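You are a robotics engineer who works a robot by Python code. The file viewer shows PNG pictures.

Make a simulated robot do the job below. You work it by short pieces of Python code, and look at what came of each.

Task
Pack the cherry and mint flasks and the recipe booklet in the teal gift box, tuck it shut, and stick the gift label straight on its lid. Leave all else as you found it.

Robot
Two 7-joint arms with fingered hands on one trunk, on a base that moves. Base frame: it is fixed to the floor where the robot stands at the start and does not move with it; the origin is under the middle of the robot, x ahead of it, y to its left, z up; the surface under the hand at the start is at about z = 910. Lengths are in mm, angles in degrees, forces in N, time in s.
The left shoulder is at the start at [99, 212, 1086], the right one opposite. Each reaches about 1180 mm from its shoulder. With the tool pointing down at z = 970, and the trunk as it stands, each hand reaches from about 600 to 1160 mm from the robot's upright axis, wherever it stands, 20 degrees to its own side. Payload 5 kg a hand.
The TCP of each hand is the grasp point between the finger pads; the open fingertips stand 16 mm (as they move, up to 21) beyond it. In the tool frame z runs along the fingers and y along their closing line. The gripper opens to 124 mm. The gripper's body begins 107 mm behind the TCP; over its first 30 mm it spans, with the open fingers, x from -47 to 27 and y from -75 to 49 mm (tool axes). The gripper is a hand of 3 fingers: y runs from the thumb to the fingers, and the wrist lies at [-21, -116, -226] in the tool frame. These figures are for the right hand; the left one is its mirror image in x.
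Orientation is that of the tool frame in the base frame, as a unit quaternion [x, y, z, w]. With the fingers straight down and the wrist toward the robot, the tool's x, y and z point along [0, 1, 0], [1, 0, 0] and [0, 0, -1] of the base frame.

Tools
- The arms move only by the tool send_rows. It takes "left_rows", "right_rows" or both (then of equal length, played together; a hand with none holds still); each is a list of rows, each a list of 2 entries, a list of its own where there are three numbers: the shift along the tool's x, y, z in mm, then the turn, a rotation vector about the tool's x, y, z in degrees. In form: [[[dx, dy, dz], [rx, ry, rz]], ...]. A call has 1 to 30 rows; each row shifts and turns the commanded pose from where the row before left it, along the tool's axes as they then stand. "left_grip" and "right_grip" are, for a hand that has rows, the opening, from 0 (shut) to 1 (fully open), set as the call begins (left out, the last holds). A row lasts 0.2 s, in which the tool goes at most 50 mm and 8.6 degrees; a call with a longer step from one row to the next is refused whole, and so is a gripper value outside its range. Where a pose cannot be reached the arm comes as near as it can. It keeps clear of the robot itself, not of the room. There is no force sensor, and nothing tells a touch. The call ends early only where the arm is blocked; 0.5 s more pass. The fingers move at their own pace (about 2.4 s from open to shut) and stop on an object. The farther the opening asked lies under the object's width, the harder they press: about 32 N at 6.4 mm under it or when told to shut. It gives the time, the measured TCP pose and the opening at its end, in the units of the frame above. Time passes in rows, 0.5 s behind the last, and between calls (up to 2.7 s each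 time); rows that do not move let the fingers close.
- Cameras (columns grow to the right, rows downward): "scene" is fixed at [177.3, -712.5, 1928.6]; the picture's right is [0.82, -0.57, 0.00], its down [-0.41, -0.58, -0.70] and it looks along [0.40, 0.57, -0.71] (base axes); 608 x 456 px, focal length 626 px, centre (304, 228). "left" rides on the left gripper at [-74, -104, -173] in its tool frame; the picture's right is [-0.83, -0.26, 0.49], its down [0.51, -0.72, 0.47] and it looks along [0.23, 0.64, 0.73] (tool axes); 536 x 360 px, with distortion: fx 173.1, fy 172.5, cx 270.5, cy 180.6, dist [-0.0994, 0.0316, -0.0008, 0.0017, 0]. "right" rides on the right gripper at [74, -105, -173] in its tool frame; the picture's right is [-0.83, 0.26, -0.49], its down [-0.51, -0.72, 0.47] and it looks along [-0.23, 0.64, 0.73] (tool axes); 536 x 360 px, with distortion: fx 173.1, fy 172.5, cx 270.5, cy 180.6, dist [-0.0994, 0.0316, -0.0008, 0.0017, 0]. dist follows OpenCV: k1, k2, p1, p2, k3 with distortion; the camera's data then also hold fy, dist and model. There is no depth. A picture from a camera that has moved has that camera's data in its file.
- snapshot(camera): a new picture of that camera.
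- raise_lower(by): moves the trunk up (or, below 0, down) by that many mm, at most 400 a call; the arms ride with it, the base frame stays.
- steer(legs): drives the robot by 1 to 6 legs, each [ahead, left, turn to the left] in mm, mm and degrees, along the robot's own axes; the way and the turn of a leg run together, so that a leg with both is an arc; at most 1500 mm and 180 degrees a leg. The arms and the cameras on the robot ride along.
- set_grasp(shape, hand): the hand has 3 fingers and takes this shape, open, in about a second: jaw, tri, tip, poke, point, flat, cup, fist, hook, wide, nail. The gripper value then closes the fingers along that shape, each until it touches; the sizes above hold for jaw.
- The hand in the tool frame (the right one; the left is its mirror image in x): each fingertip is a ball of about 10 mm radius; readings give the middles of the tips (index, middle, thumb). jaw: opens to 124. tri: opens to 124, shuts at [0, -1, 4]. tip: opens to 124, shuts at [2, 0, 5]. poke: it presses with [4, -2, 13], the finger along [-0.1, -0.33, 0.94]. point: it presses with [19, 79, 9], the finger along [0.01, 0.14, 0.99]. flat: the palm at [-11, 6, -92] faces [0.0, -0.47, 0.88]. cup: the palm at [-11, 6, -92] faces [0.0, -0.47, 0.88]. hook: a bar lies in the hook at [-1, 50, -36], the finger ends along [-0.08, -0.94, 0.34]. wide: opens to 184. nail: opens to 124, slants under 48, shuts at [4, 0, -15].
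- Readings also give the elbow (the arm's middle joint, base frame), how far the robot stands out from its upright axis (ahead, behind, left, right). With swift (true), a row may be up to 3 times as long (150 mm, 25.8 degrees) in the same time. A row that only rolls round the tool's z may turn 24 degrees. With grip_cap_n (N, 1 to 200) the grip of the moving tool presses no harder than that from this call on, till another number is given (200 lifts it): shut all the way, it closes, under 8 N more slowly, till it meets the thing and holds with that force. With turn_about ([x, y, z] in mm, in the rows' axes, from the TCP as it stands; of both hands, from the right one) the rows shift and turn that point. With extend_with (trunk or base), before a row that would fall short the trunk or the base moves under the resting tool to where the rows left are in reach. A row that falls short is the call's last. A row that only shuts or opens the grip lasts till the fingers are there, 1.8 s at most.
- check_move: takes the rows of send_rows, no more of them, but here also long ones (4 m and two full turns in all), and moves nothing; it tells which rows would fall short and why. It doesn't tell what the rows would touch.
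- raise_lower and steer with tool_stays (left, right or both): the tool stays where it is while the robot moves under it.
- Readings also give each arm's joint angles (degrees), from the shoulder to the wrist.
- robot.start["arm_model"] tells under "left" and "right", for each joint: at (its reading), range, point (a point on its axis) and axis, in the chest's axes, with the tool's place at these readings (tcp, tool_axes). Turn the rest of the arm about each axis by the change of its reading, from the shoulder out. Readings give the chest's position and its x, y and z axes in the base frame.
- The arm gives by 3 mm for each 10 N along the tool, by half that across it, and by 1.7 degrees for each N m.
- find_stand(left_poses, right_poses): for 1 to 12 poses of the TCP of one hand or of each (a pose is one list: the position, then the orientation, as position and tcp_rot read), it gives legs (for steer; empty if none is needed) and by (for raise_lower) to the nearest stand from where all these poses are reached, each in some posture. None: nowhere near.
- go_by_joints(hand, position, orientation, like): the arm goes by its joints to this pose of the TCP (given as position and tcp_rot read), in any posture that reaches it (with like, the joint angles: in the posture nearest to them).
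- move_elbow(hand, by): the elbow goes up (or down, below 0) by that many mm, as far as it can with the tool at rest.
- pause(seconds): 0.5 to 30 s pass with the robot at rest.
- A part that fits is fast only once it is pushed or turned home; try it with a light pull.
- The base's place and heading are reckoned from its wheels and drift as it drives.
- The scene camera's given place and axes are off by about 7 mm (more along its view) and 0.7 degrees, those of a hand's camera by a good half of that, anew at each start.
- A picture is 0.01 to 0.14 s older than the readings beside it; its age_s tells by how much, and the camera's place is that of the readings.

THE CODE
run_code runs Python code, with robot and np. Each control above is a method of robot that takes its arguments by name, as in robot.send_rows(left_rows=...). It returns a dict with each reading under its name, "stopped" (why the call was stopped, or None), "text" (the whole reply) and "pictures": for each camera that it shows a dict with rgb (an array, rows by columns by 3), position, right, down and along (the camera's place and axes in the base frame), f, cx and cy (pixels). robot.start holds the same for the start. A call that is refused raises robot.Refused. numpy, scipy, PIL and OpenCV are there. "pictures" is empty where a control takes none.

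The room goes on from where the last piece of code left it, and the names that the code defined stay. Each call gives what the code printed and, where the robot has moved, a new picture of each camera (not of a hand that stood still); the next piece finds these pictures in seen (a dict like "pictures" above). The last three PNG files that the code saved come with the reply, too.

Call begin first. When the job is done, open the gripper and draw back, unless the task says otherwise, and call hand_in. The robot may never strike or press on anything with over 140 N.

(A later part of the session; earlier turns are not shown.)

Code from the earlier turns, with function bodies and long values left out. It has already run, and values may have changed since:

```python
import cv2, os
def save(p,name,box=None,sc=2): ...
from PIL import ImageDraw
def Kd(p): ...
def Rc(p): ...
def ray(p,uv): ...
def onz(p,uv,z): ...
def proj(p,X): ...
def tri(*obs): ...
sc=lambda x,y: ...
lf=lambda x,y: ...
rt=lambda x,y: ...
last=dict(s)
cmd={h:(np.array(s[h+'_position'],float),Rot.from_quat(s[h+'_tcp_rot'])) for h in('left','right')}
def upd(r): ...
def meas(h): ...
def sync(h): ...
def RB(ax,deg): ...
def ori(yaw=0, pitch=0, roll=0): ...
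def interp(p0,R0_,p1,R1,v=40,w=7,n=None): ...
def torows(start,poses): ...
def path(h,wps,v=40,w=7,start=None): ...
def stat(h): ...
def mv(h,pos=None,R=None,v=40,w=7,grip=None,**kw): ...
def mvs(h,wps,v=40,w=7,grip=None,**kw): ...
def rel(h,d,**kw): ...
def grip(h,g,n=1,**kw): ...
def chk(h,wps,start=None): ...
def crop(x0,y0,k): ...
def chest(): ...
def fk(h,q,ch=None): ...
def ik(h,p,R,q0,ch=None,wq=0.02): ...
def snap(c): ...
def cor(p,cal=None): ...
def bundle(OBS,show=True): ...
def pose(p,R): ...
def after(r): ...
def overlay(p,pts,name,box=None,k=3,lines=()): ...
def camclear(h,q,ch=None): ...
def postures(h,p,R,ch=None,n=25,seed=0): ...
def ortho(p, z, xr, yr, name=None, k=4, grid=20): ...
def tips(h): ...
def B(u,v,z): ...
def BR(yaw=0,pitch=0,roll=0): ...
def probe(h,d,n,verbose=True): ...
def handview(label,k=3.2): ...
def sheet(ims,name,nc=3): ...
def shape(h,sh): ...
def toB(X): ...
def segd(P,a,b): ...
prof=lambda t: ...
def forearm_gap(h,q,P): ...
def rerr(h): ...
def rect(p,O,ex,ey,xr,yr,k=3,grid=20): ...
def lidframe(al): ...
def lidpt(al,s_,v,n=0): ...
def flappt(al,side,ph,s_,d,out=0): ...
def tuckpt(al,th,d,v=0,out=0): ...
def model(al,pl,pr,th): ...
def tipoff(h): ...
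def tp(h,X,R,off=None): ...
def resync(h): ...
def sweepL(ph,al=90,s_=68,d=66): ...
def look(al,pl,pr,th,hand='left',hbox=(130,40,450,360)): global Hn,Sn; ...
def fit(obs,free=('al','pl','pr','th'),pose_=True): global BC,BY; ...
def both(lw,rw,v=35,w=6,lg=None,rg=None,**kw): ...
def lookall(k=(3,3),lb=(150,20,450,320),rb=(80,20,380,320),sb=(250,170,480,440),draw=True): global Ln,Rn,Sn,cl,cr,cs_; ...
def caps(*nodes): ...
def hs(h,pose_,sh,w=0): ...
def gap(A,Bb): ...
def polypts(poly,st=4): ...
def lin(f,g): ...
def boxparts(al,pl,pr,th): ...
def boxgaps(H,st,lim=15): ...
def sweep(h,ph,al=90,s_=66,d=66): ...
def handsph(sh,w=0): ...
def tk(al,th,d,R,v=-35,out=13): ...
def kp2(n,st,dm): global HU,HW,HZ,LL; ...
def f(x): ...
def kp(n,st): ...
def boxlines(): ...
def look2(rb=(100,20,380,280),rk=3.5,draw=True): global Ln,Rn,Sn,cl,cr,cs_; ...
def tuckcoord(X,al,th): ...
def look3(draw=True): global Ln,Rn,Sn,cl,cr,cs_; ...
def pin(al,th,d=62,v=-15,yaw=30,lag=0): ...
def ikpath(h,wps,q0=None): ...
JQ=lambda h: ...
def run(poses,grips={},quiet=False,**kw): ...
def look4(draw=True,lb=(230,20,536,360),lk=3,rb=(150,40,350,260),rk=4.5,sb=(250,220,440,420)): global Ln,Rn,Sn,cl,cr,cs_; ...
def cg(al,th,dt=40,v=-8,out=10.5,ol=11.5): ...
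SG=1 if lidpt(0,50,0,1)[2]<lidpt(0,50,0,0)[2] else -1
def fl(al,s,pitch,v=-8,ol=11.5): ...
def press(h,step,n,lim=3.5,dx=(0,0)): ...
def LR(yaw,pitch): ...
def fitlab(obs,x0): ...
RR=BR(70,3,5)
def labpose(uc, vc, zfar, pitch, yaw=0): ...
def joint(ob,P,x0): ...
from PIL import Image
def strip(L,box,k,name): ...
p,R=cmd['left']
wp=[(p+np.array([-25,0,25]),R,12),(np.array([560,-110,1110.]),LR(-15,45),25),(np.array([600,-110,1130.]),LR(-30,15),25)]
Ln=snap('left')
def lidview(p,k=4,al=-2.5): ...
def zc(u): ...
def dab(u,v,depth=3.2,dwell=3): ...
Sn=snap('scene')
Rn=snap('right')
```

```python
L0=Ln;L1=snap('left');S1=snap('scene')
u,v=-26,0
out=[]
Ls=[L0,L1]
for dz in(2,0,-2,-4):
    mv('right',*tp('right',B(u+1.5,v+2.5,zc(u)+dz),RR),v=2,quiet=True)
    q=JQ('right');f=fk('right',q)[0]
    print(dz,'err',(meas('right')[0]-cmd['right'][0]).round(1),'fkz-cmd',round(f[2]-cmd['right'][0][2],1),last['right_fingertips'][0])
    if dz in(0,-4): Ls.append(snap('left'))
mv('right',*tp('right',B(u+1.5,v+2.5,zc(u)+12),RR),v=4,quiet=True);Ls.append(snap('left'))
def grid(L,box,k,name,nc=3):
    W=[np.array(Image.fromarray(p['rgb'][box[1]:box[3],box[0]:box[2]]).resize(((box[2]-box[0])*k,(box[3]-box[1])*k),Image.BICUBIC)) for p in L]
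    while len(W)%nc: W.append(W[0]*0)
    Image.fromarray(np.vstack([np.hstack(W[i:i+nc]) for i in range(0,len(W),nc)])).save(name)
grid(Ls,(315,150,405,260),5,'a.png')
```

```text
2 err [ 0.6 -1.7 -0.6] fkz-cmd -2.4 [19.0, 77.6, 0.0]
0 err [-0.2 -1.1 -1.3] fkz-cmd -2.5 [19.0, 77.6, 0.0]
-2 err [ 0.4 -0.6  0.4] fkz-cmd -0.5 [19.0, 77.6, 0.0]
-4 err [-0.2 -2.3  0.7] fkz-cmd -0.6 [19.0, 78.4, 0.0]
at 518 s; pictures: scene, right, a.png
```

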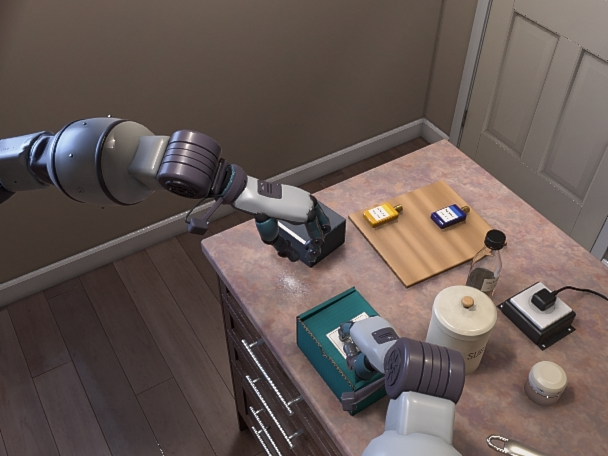

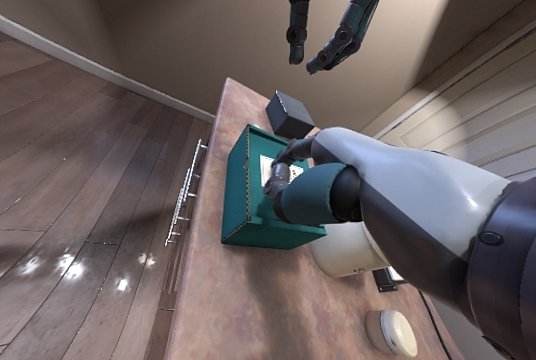

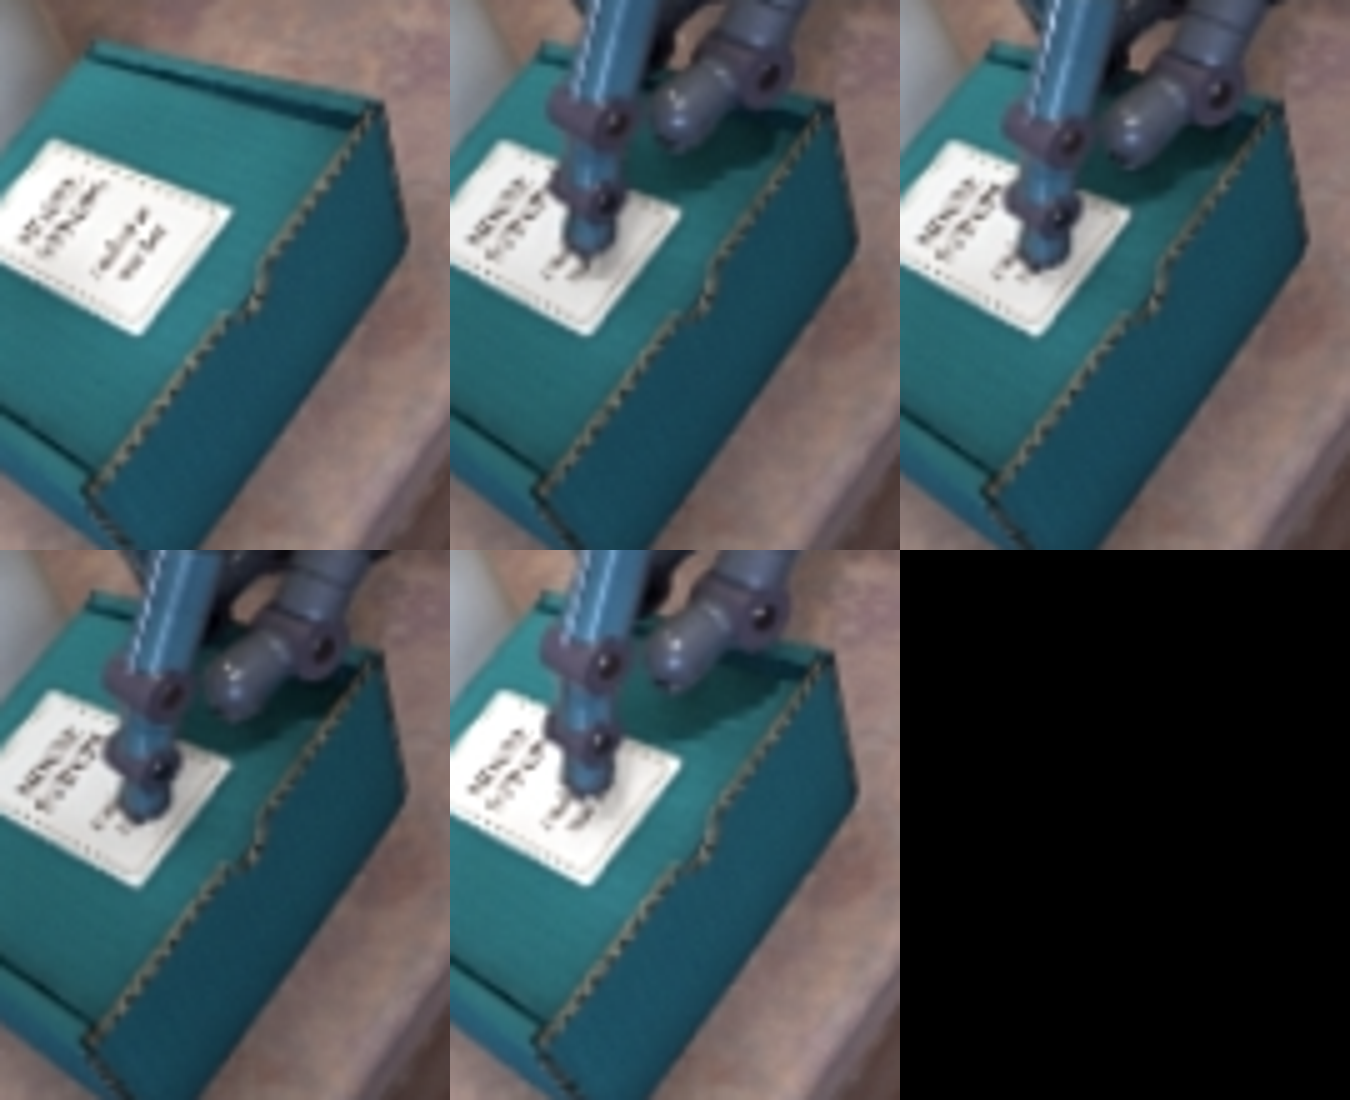

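```python
def zc(u): return 1011.3-(37-u)*0.07
for uv in[(-30,0),(-30,21),(3,21),(35,21),(35,0),(35,-21),(3,-21),(-30,-21),(3,0)]:
    e=dab(*uv,depth=3.8,dwell=4)
    if e[2]>6: break
mv('right',*tp('right',B(70,10,1085),RR),v=20)
Ln=snap('left');Sn=snap('scene');Rn=snap('right')
lidview(Sn).save('c.png');overlay(Rn,{},'b.png',(130,115,280,275),6,());overlay(Ln,{},'a.png',(270,140,410,280),7,())
```

```text
(-30, 0) tip [ -29.4   -1.7 1003.8] err [ 1.  -1.8  0.7]
(-30, 21) tip [ -30.    20.  1003.6] err [ 0.3 -1.5  2.1]
(3, 21) tip [   4.7   18.8 1006.1] err [ 1.6 -2.3  2.2]
(35, 21) tip [  35.8   19.4 1008.8] err [ 0.9 -1.9  2.8]
(35, 0) tip [  35.3   -1.6 1008.7] err [ 0.  -2.2  1.5]
(35, -21) tip [  36.3  -22.9 1009. ] err [ 1.  -1.8  2.3]
(3, -21) tip [   3.   -22.8 1008.7] err [-0.1 -1.9  2.5]
(-30, -21) tip [ -28.1  -22.6 1004.6] err [ 1.7 -2.8  2.7]
(3, 0) tip [   5.8   -0.6 1006.4] err [ 2.  -1.7  1.1]
right t 553.2 pos [ 690.8 -304.  1074.8] err [ 1.7 -0.5 -1.3] rot err [-0.1  0.   0.1] w 0.1 J [103.3  28.6 -53.   71.5  88.9 -76.2 -33.2] elb [ 297.3 -640.1 1131.2]
edges (angle, v or s): L,R,far,near [(np.float64(0.71), np.float64(32.7)), (np.float64(0.59), np.float64(-28.2)), (np.float64(-0.45), np.float64(18.8)), (np.float64(-0.03), np.float64(105.6))]
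at 553 s; pictures: scene, right, c.png, b.png, a.png
```

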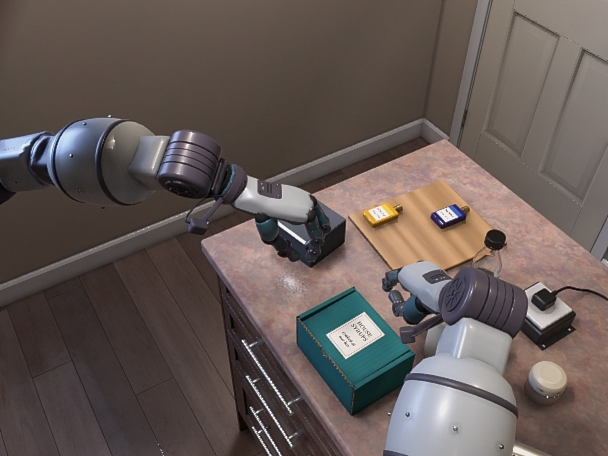

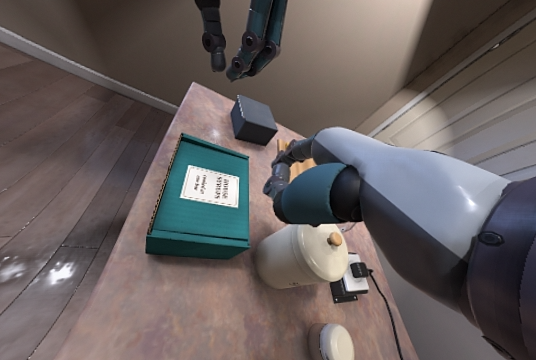

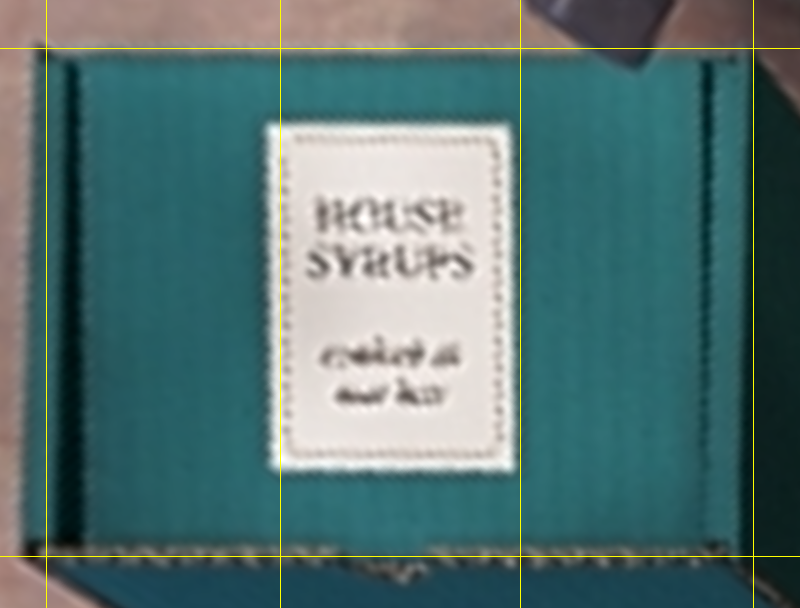

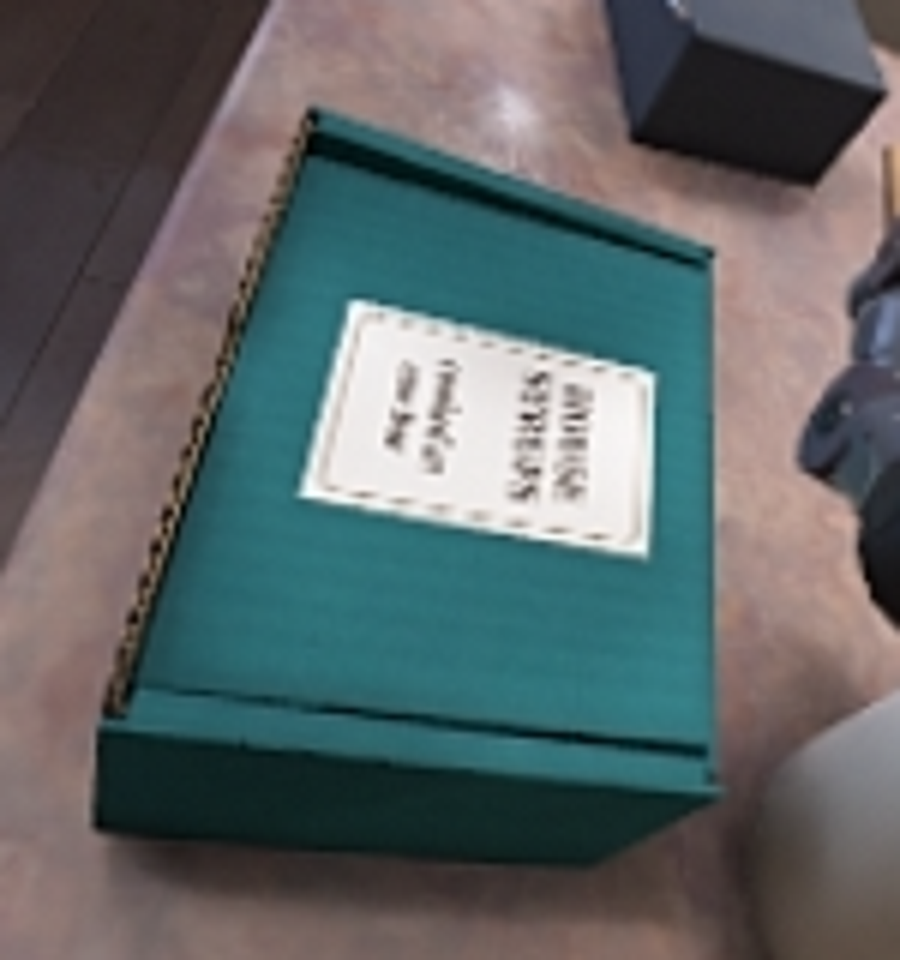

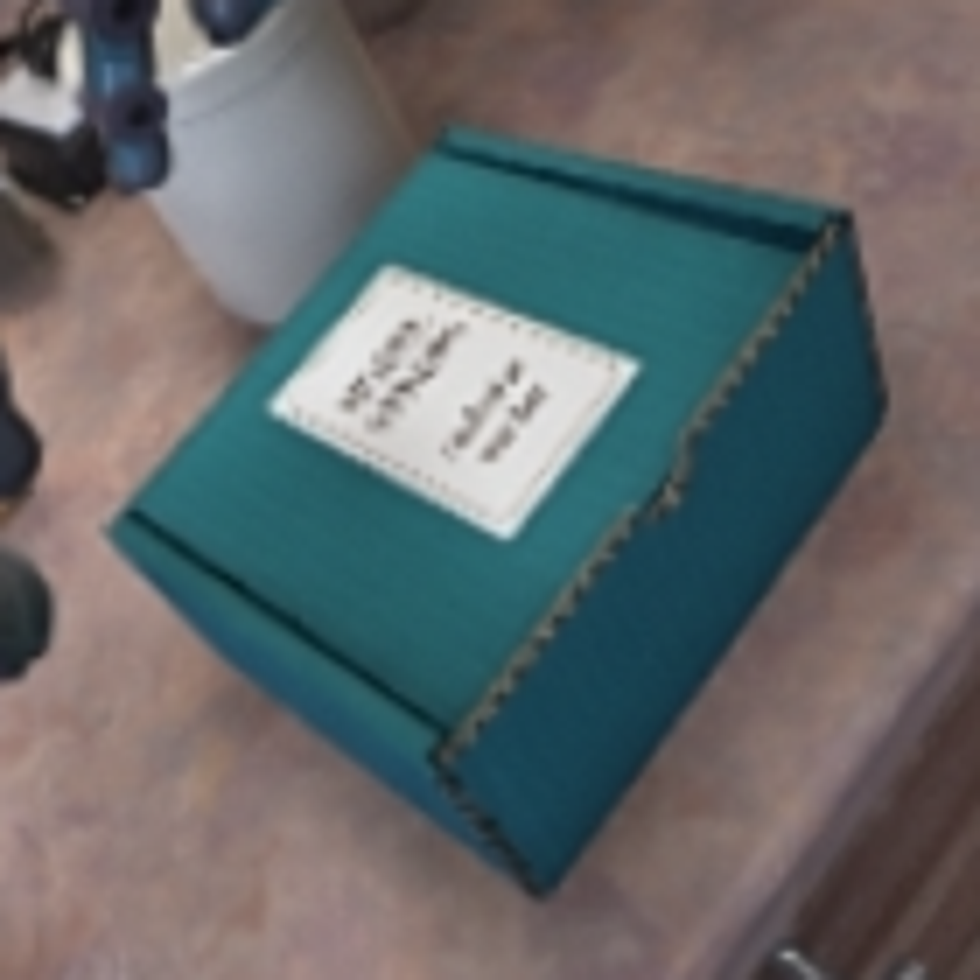

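```python
mv('right',*tp('right',B(5,2,1040),RR),v=20,quiet=True)
dab(3,0,depth=5.8,dwell=10)
a=tp('right',B(4.5,6,zc(3)-1.2),RR);b=tp('right',B(4.5,-4,zc(3)-1.2),RR)
mv('right',*a,v=2);L1=snap('left')
mv('right',*b,v=1.5);L2=snap('left')
rel('right',[0,0,12],v=4)
mv('right',*tp('right',B(70,10,1085),RR),v=20,quiet=True)
L3=snap('left');Sn=snap('scene');lidview(Sn).save('c.png')
grid([Ln,L1,L2,L3],(295,160,385,245),6,'a.png',2)
```

```text
(3, 0) tip [   5.6   -0.6 1006.8] err [ 2.9 -1.6  3.2]
right t 561.0 pos [ 625.  -307.3  999.7] err [ 1.5 -1.8  0.8] rot err [ 0.1 -0.4 -0. ] w 0.0 J [ 94.1  35.5 -53.1  86.4  86.5 -70.6 -28.1] elb [ 249.6 -689.9 1075.2]
right t 562.9 pos [ 627.1 -316.1 1000.1] err [ 3.9 -0.6  1.2] rot err [ 0.3 -0.3  0.2] w 119.2 J [ 93.9  36.1 -52.7  86.3  87.  -70.9 -29. ] elb [ 248.1 -699.8 1076.2]
right t 563.9 pos [ 625.3 -316.7 1009.5] err [ 2.1 -1.2 -1.4] rot err [-0.3 -0.2  0.1] w 119.2 J [ 95.3  36.3 -53.6  86.3  87.5 -71.3 -28.3] elb [ 250.9 -699.5 1085.6]
edges (angle, v or s): L,R,far,near [(np.float64(0.72), np.float64(32.7)), (np.float64(0.59), np.float64(-28.2)), (np.float64(-0.45), np.float64(18.8)), (np.float64(0.01), np.float64(105.5))]
at 565 s; pictures: scene, right, c.png, a.png
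```

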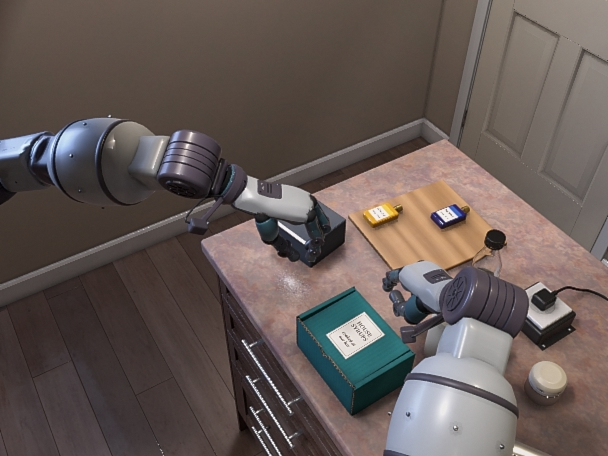

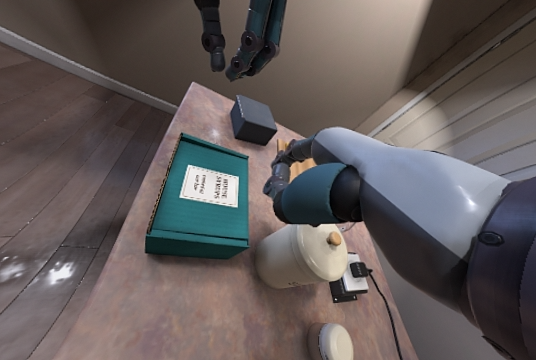

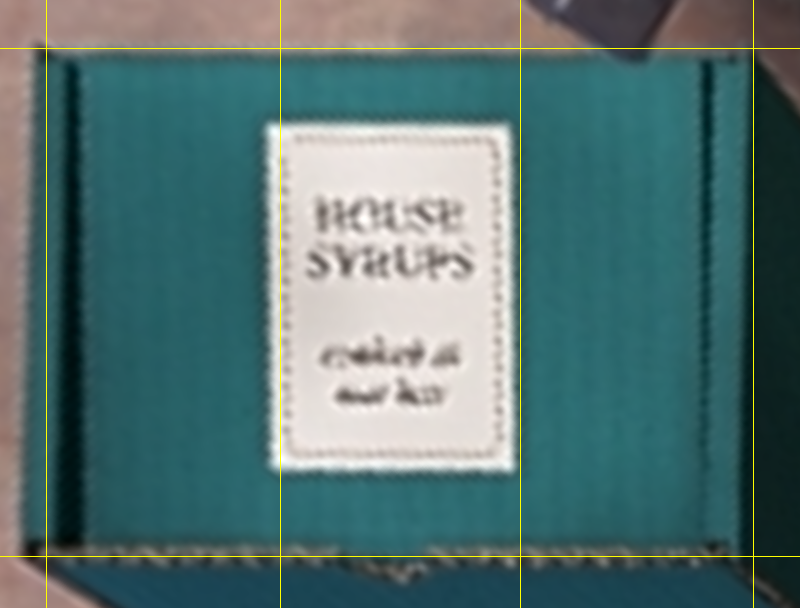

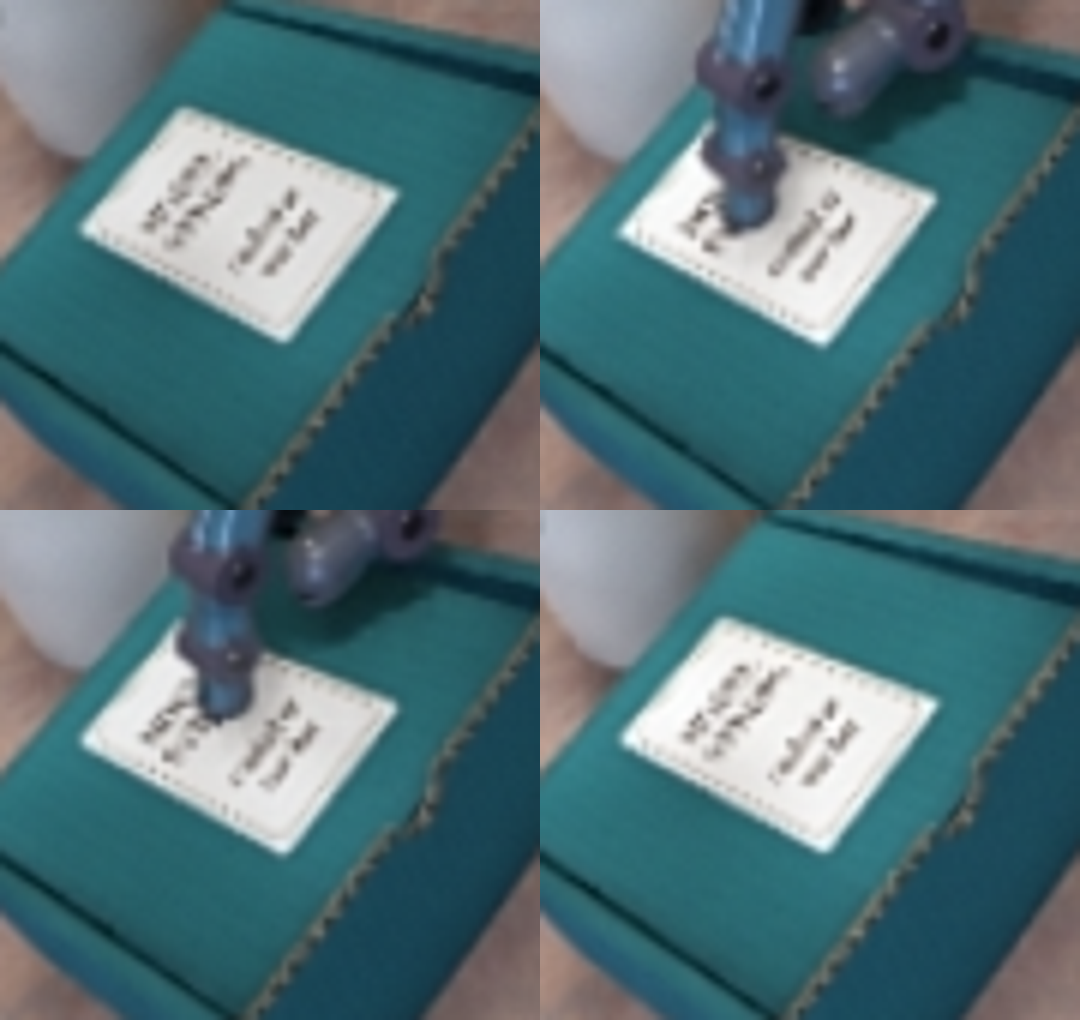

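```python
wr=[tp('right',B(30,-20,1150),BR(60,10,3))+(25,),(np.array([540,-440,1190.]),BR(35,25,0),30),(np.array([500,-600,1200.]),BR(20,25,0),30)]
wl=[(np.array([560,40,1180.]),LR(-15,25),30),(np.array([520,200,1200.]),LR(-10,25),30)]
ikpath('right',wr);ikpath('left',wl)
cr_=robot.check_move(right_rows=torows(cmd['right'],[(w[0],w[1]) for w in wr]));print(cr_['text'])
cl_=robot.check_move(left_rows=torows(cmd['left'],[(w[0],w[1]) for w in wl]));print(cl_['text'])
if 'fall short' not in cr_['text'] and 'fall short' not in cl_['text']:
    mvs('right',wr);mvs('left',wl,grip=1)
    shape('right','jaw');grip('right',1,n=3)
    upd(robot.pause(seconds=10))
    Sn=snap('scene');s0=robot.start['pictures']['scene']
    grid([s0,Sn],(190,120,608,456),2,'a.png',2);lidview(Sn).save('c.png')
    print(last['left_grip_width'],last['right_grip_width'])
```

```text
[103.  37. -51.  91.  80. -74. -14.] 0.0 0.0 (31, 105)
   [ 94.  56. -40. 120.  59. -71.  16.] 0.0 0.0 (-20, 107)
   [ 87.  78. -36. 122.  66. -60.  24.] 0.0 0.0 (-39, 102)
   [110.  68. -66. 119.  57. -56.  42.] 0.0 0.0 (-67, 86)
   [110.  84. -64. 116.  70. -50.  30.] 0.0 0.0 (-53, 96)
every row is in reach
right fingertips at the last pose, as now bent (base frame): [[563.0, -559.0, 1227.0], [469.0, -617.0, 1261.0], [514.0, -568.0, 1240.0]]
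every row is in reach
left fingertips at the last pose, as now bent (base frame): [[534.0, 189.0, 1200.0], [538.0, 212.0, 1201.0], [509.0, 202.0, 1190.0]]
right t 569.0 pos [ 501.7 -601.3 1200.1] err [ 1.7 -1.3  0.1] rot err [ 0.1 -0.3 -0.2] w 119.2 J [ 88.6  78.7 -38.5 121.8  66.  -58.4  23.8] elb [ -10.8 -899.4 1193.1]
left t 571.8 pos [ 522.7  201.1 1198.7] err [ 2.7  1.1 -1.3] rot err [-0.  -0.1 -0.3] w 117.2 J [106.3  83.7 -60.9 116.1  69.9 -49.1  29.3] elb [ -47.8  457.7 1227.1]
right t 573.5 pos [ 502.2 -602.1 1199.2] err [ 2.2 -2.1 -0.8] rot err [-0.  -0.2 -0.2] w 117.8 J [ 89.9  79.  -40.6 121.9  65.8 -57.8  24.1] elb [ -14.2 -900.2 1199.9]
edges (angle, v or s): L,R,far,near [(np.float64(0.8), np.float64(32.9)), (np.float64(0.58), np.float64(-28.4)), (np.float64(-0.51), np.float64(18.8)), (np.float64(-0.11), np.float64(105.6))]
117.2 117.8
at 584 s; pictures: scene, right, left, a.png, c.png
```

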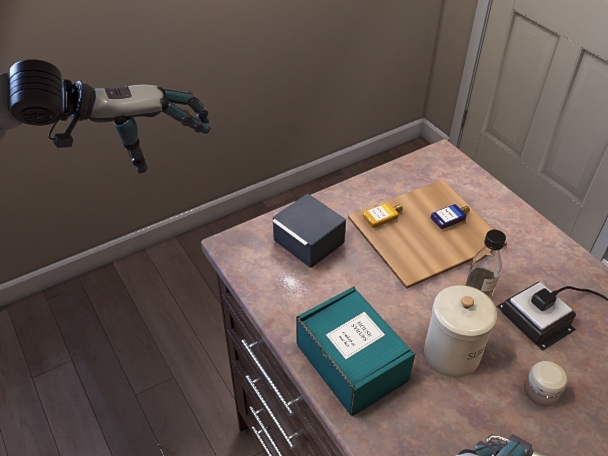

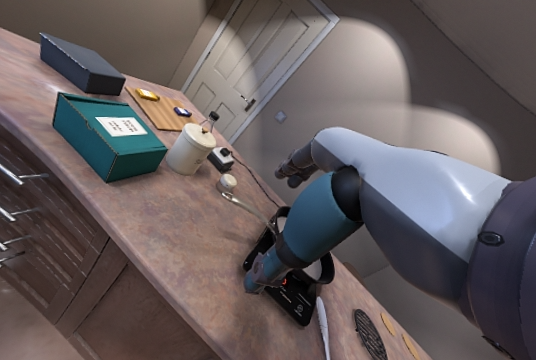

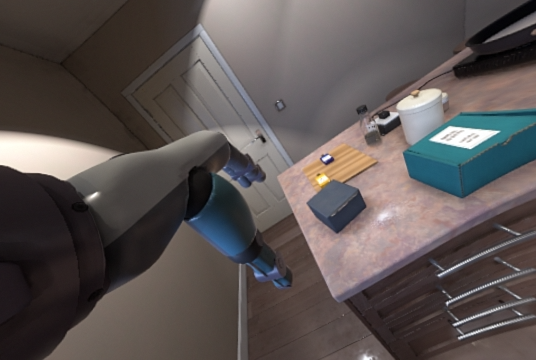

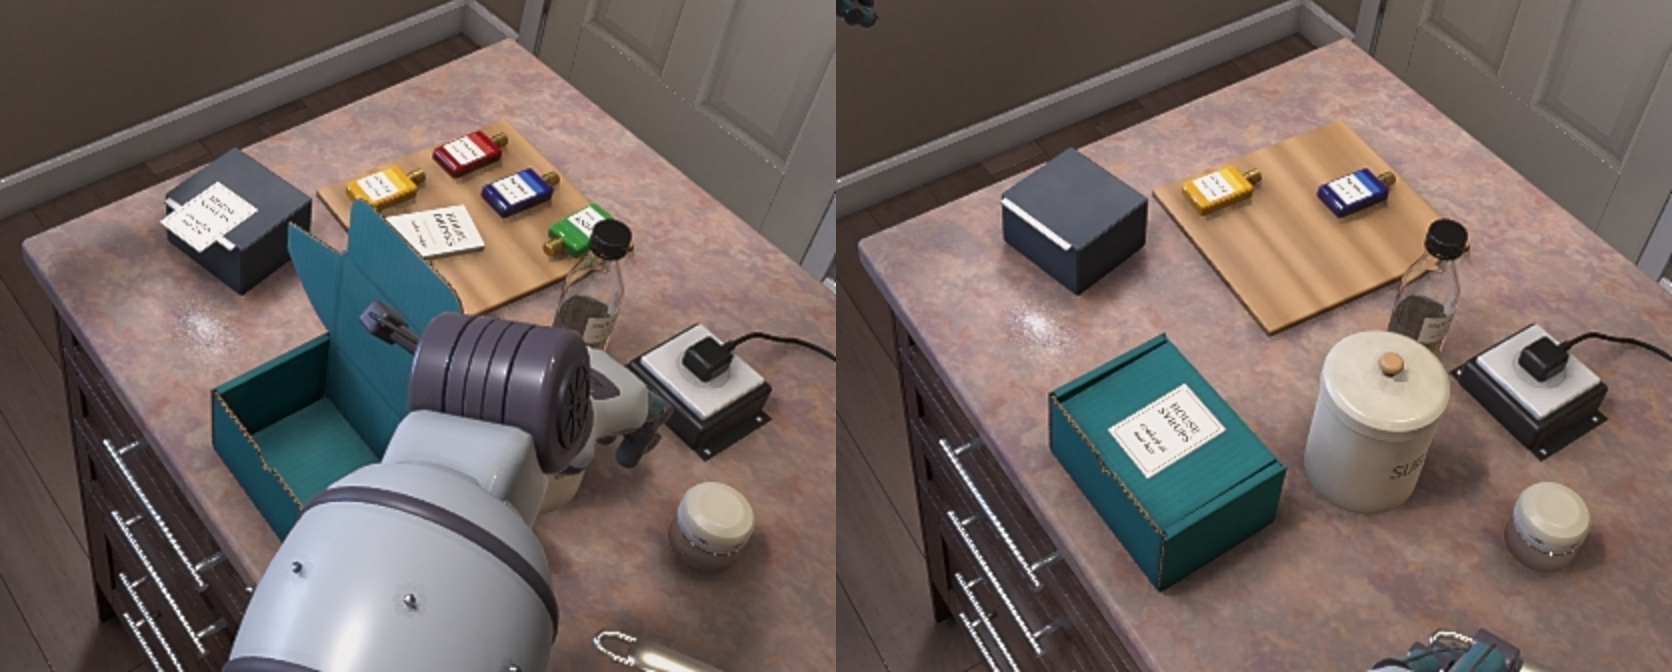

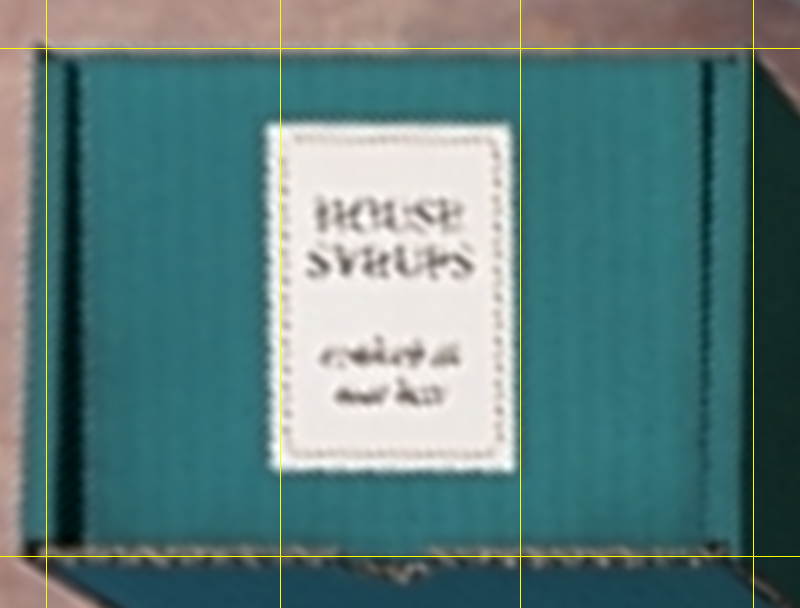

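Request:
hand_in()

```text
Handed in.
```

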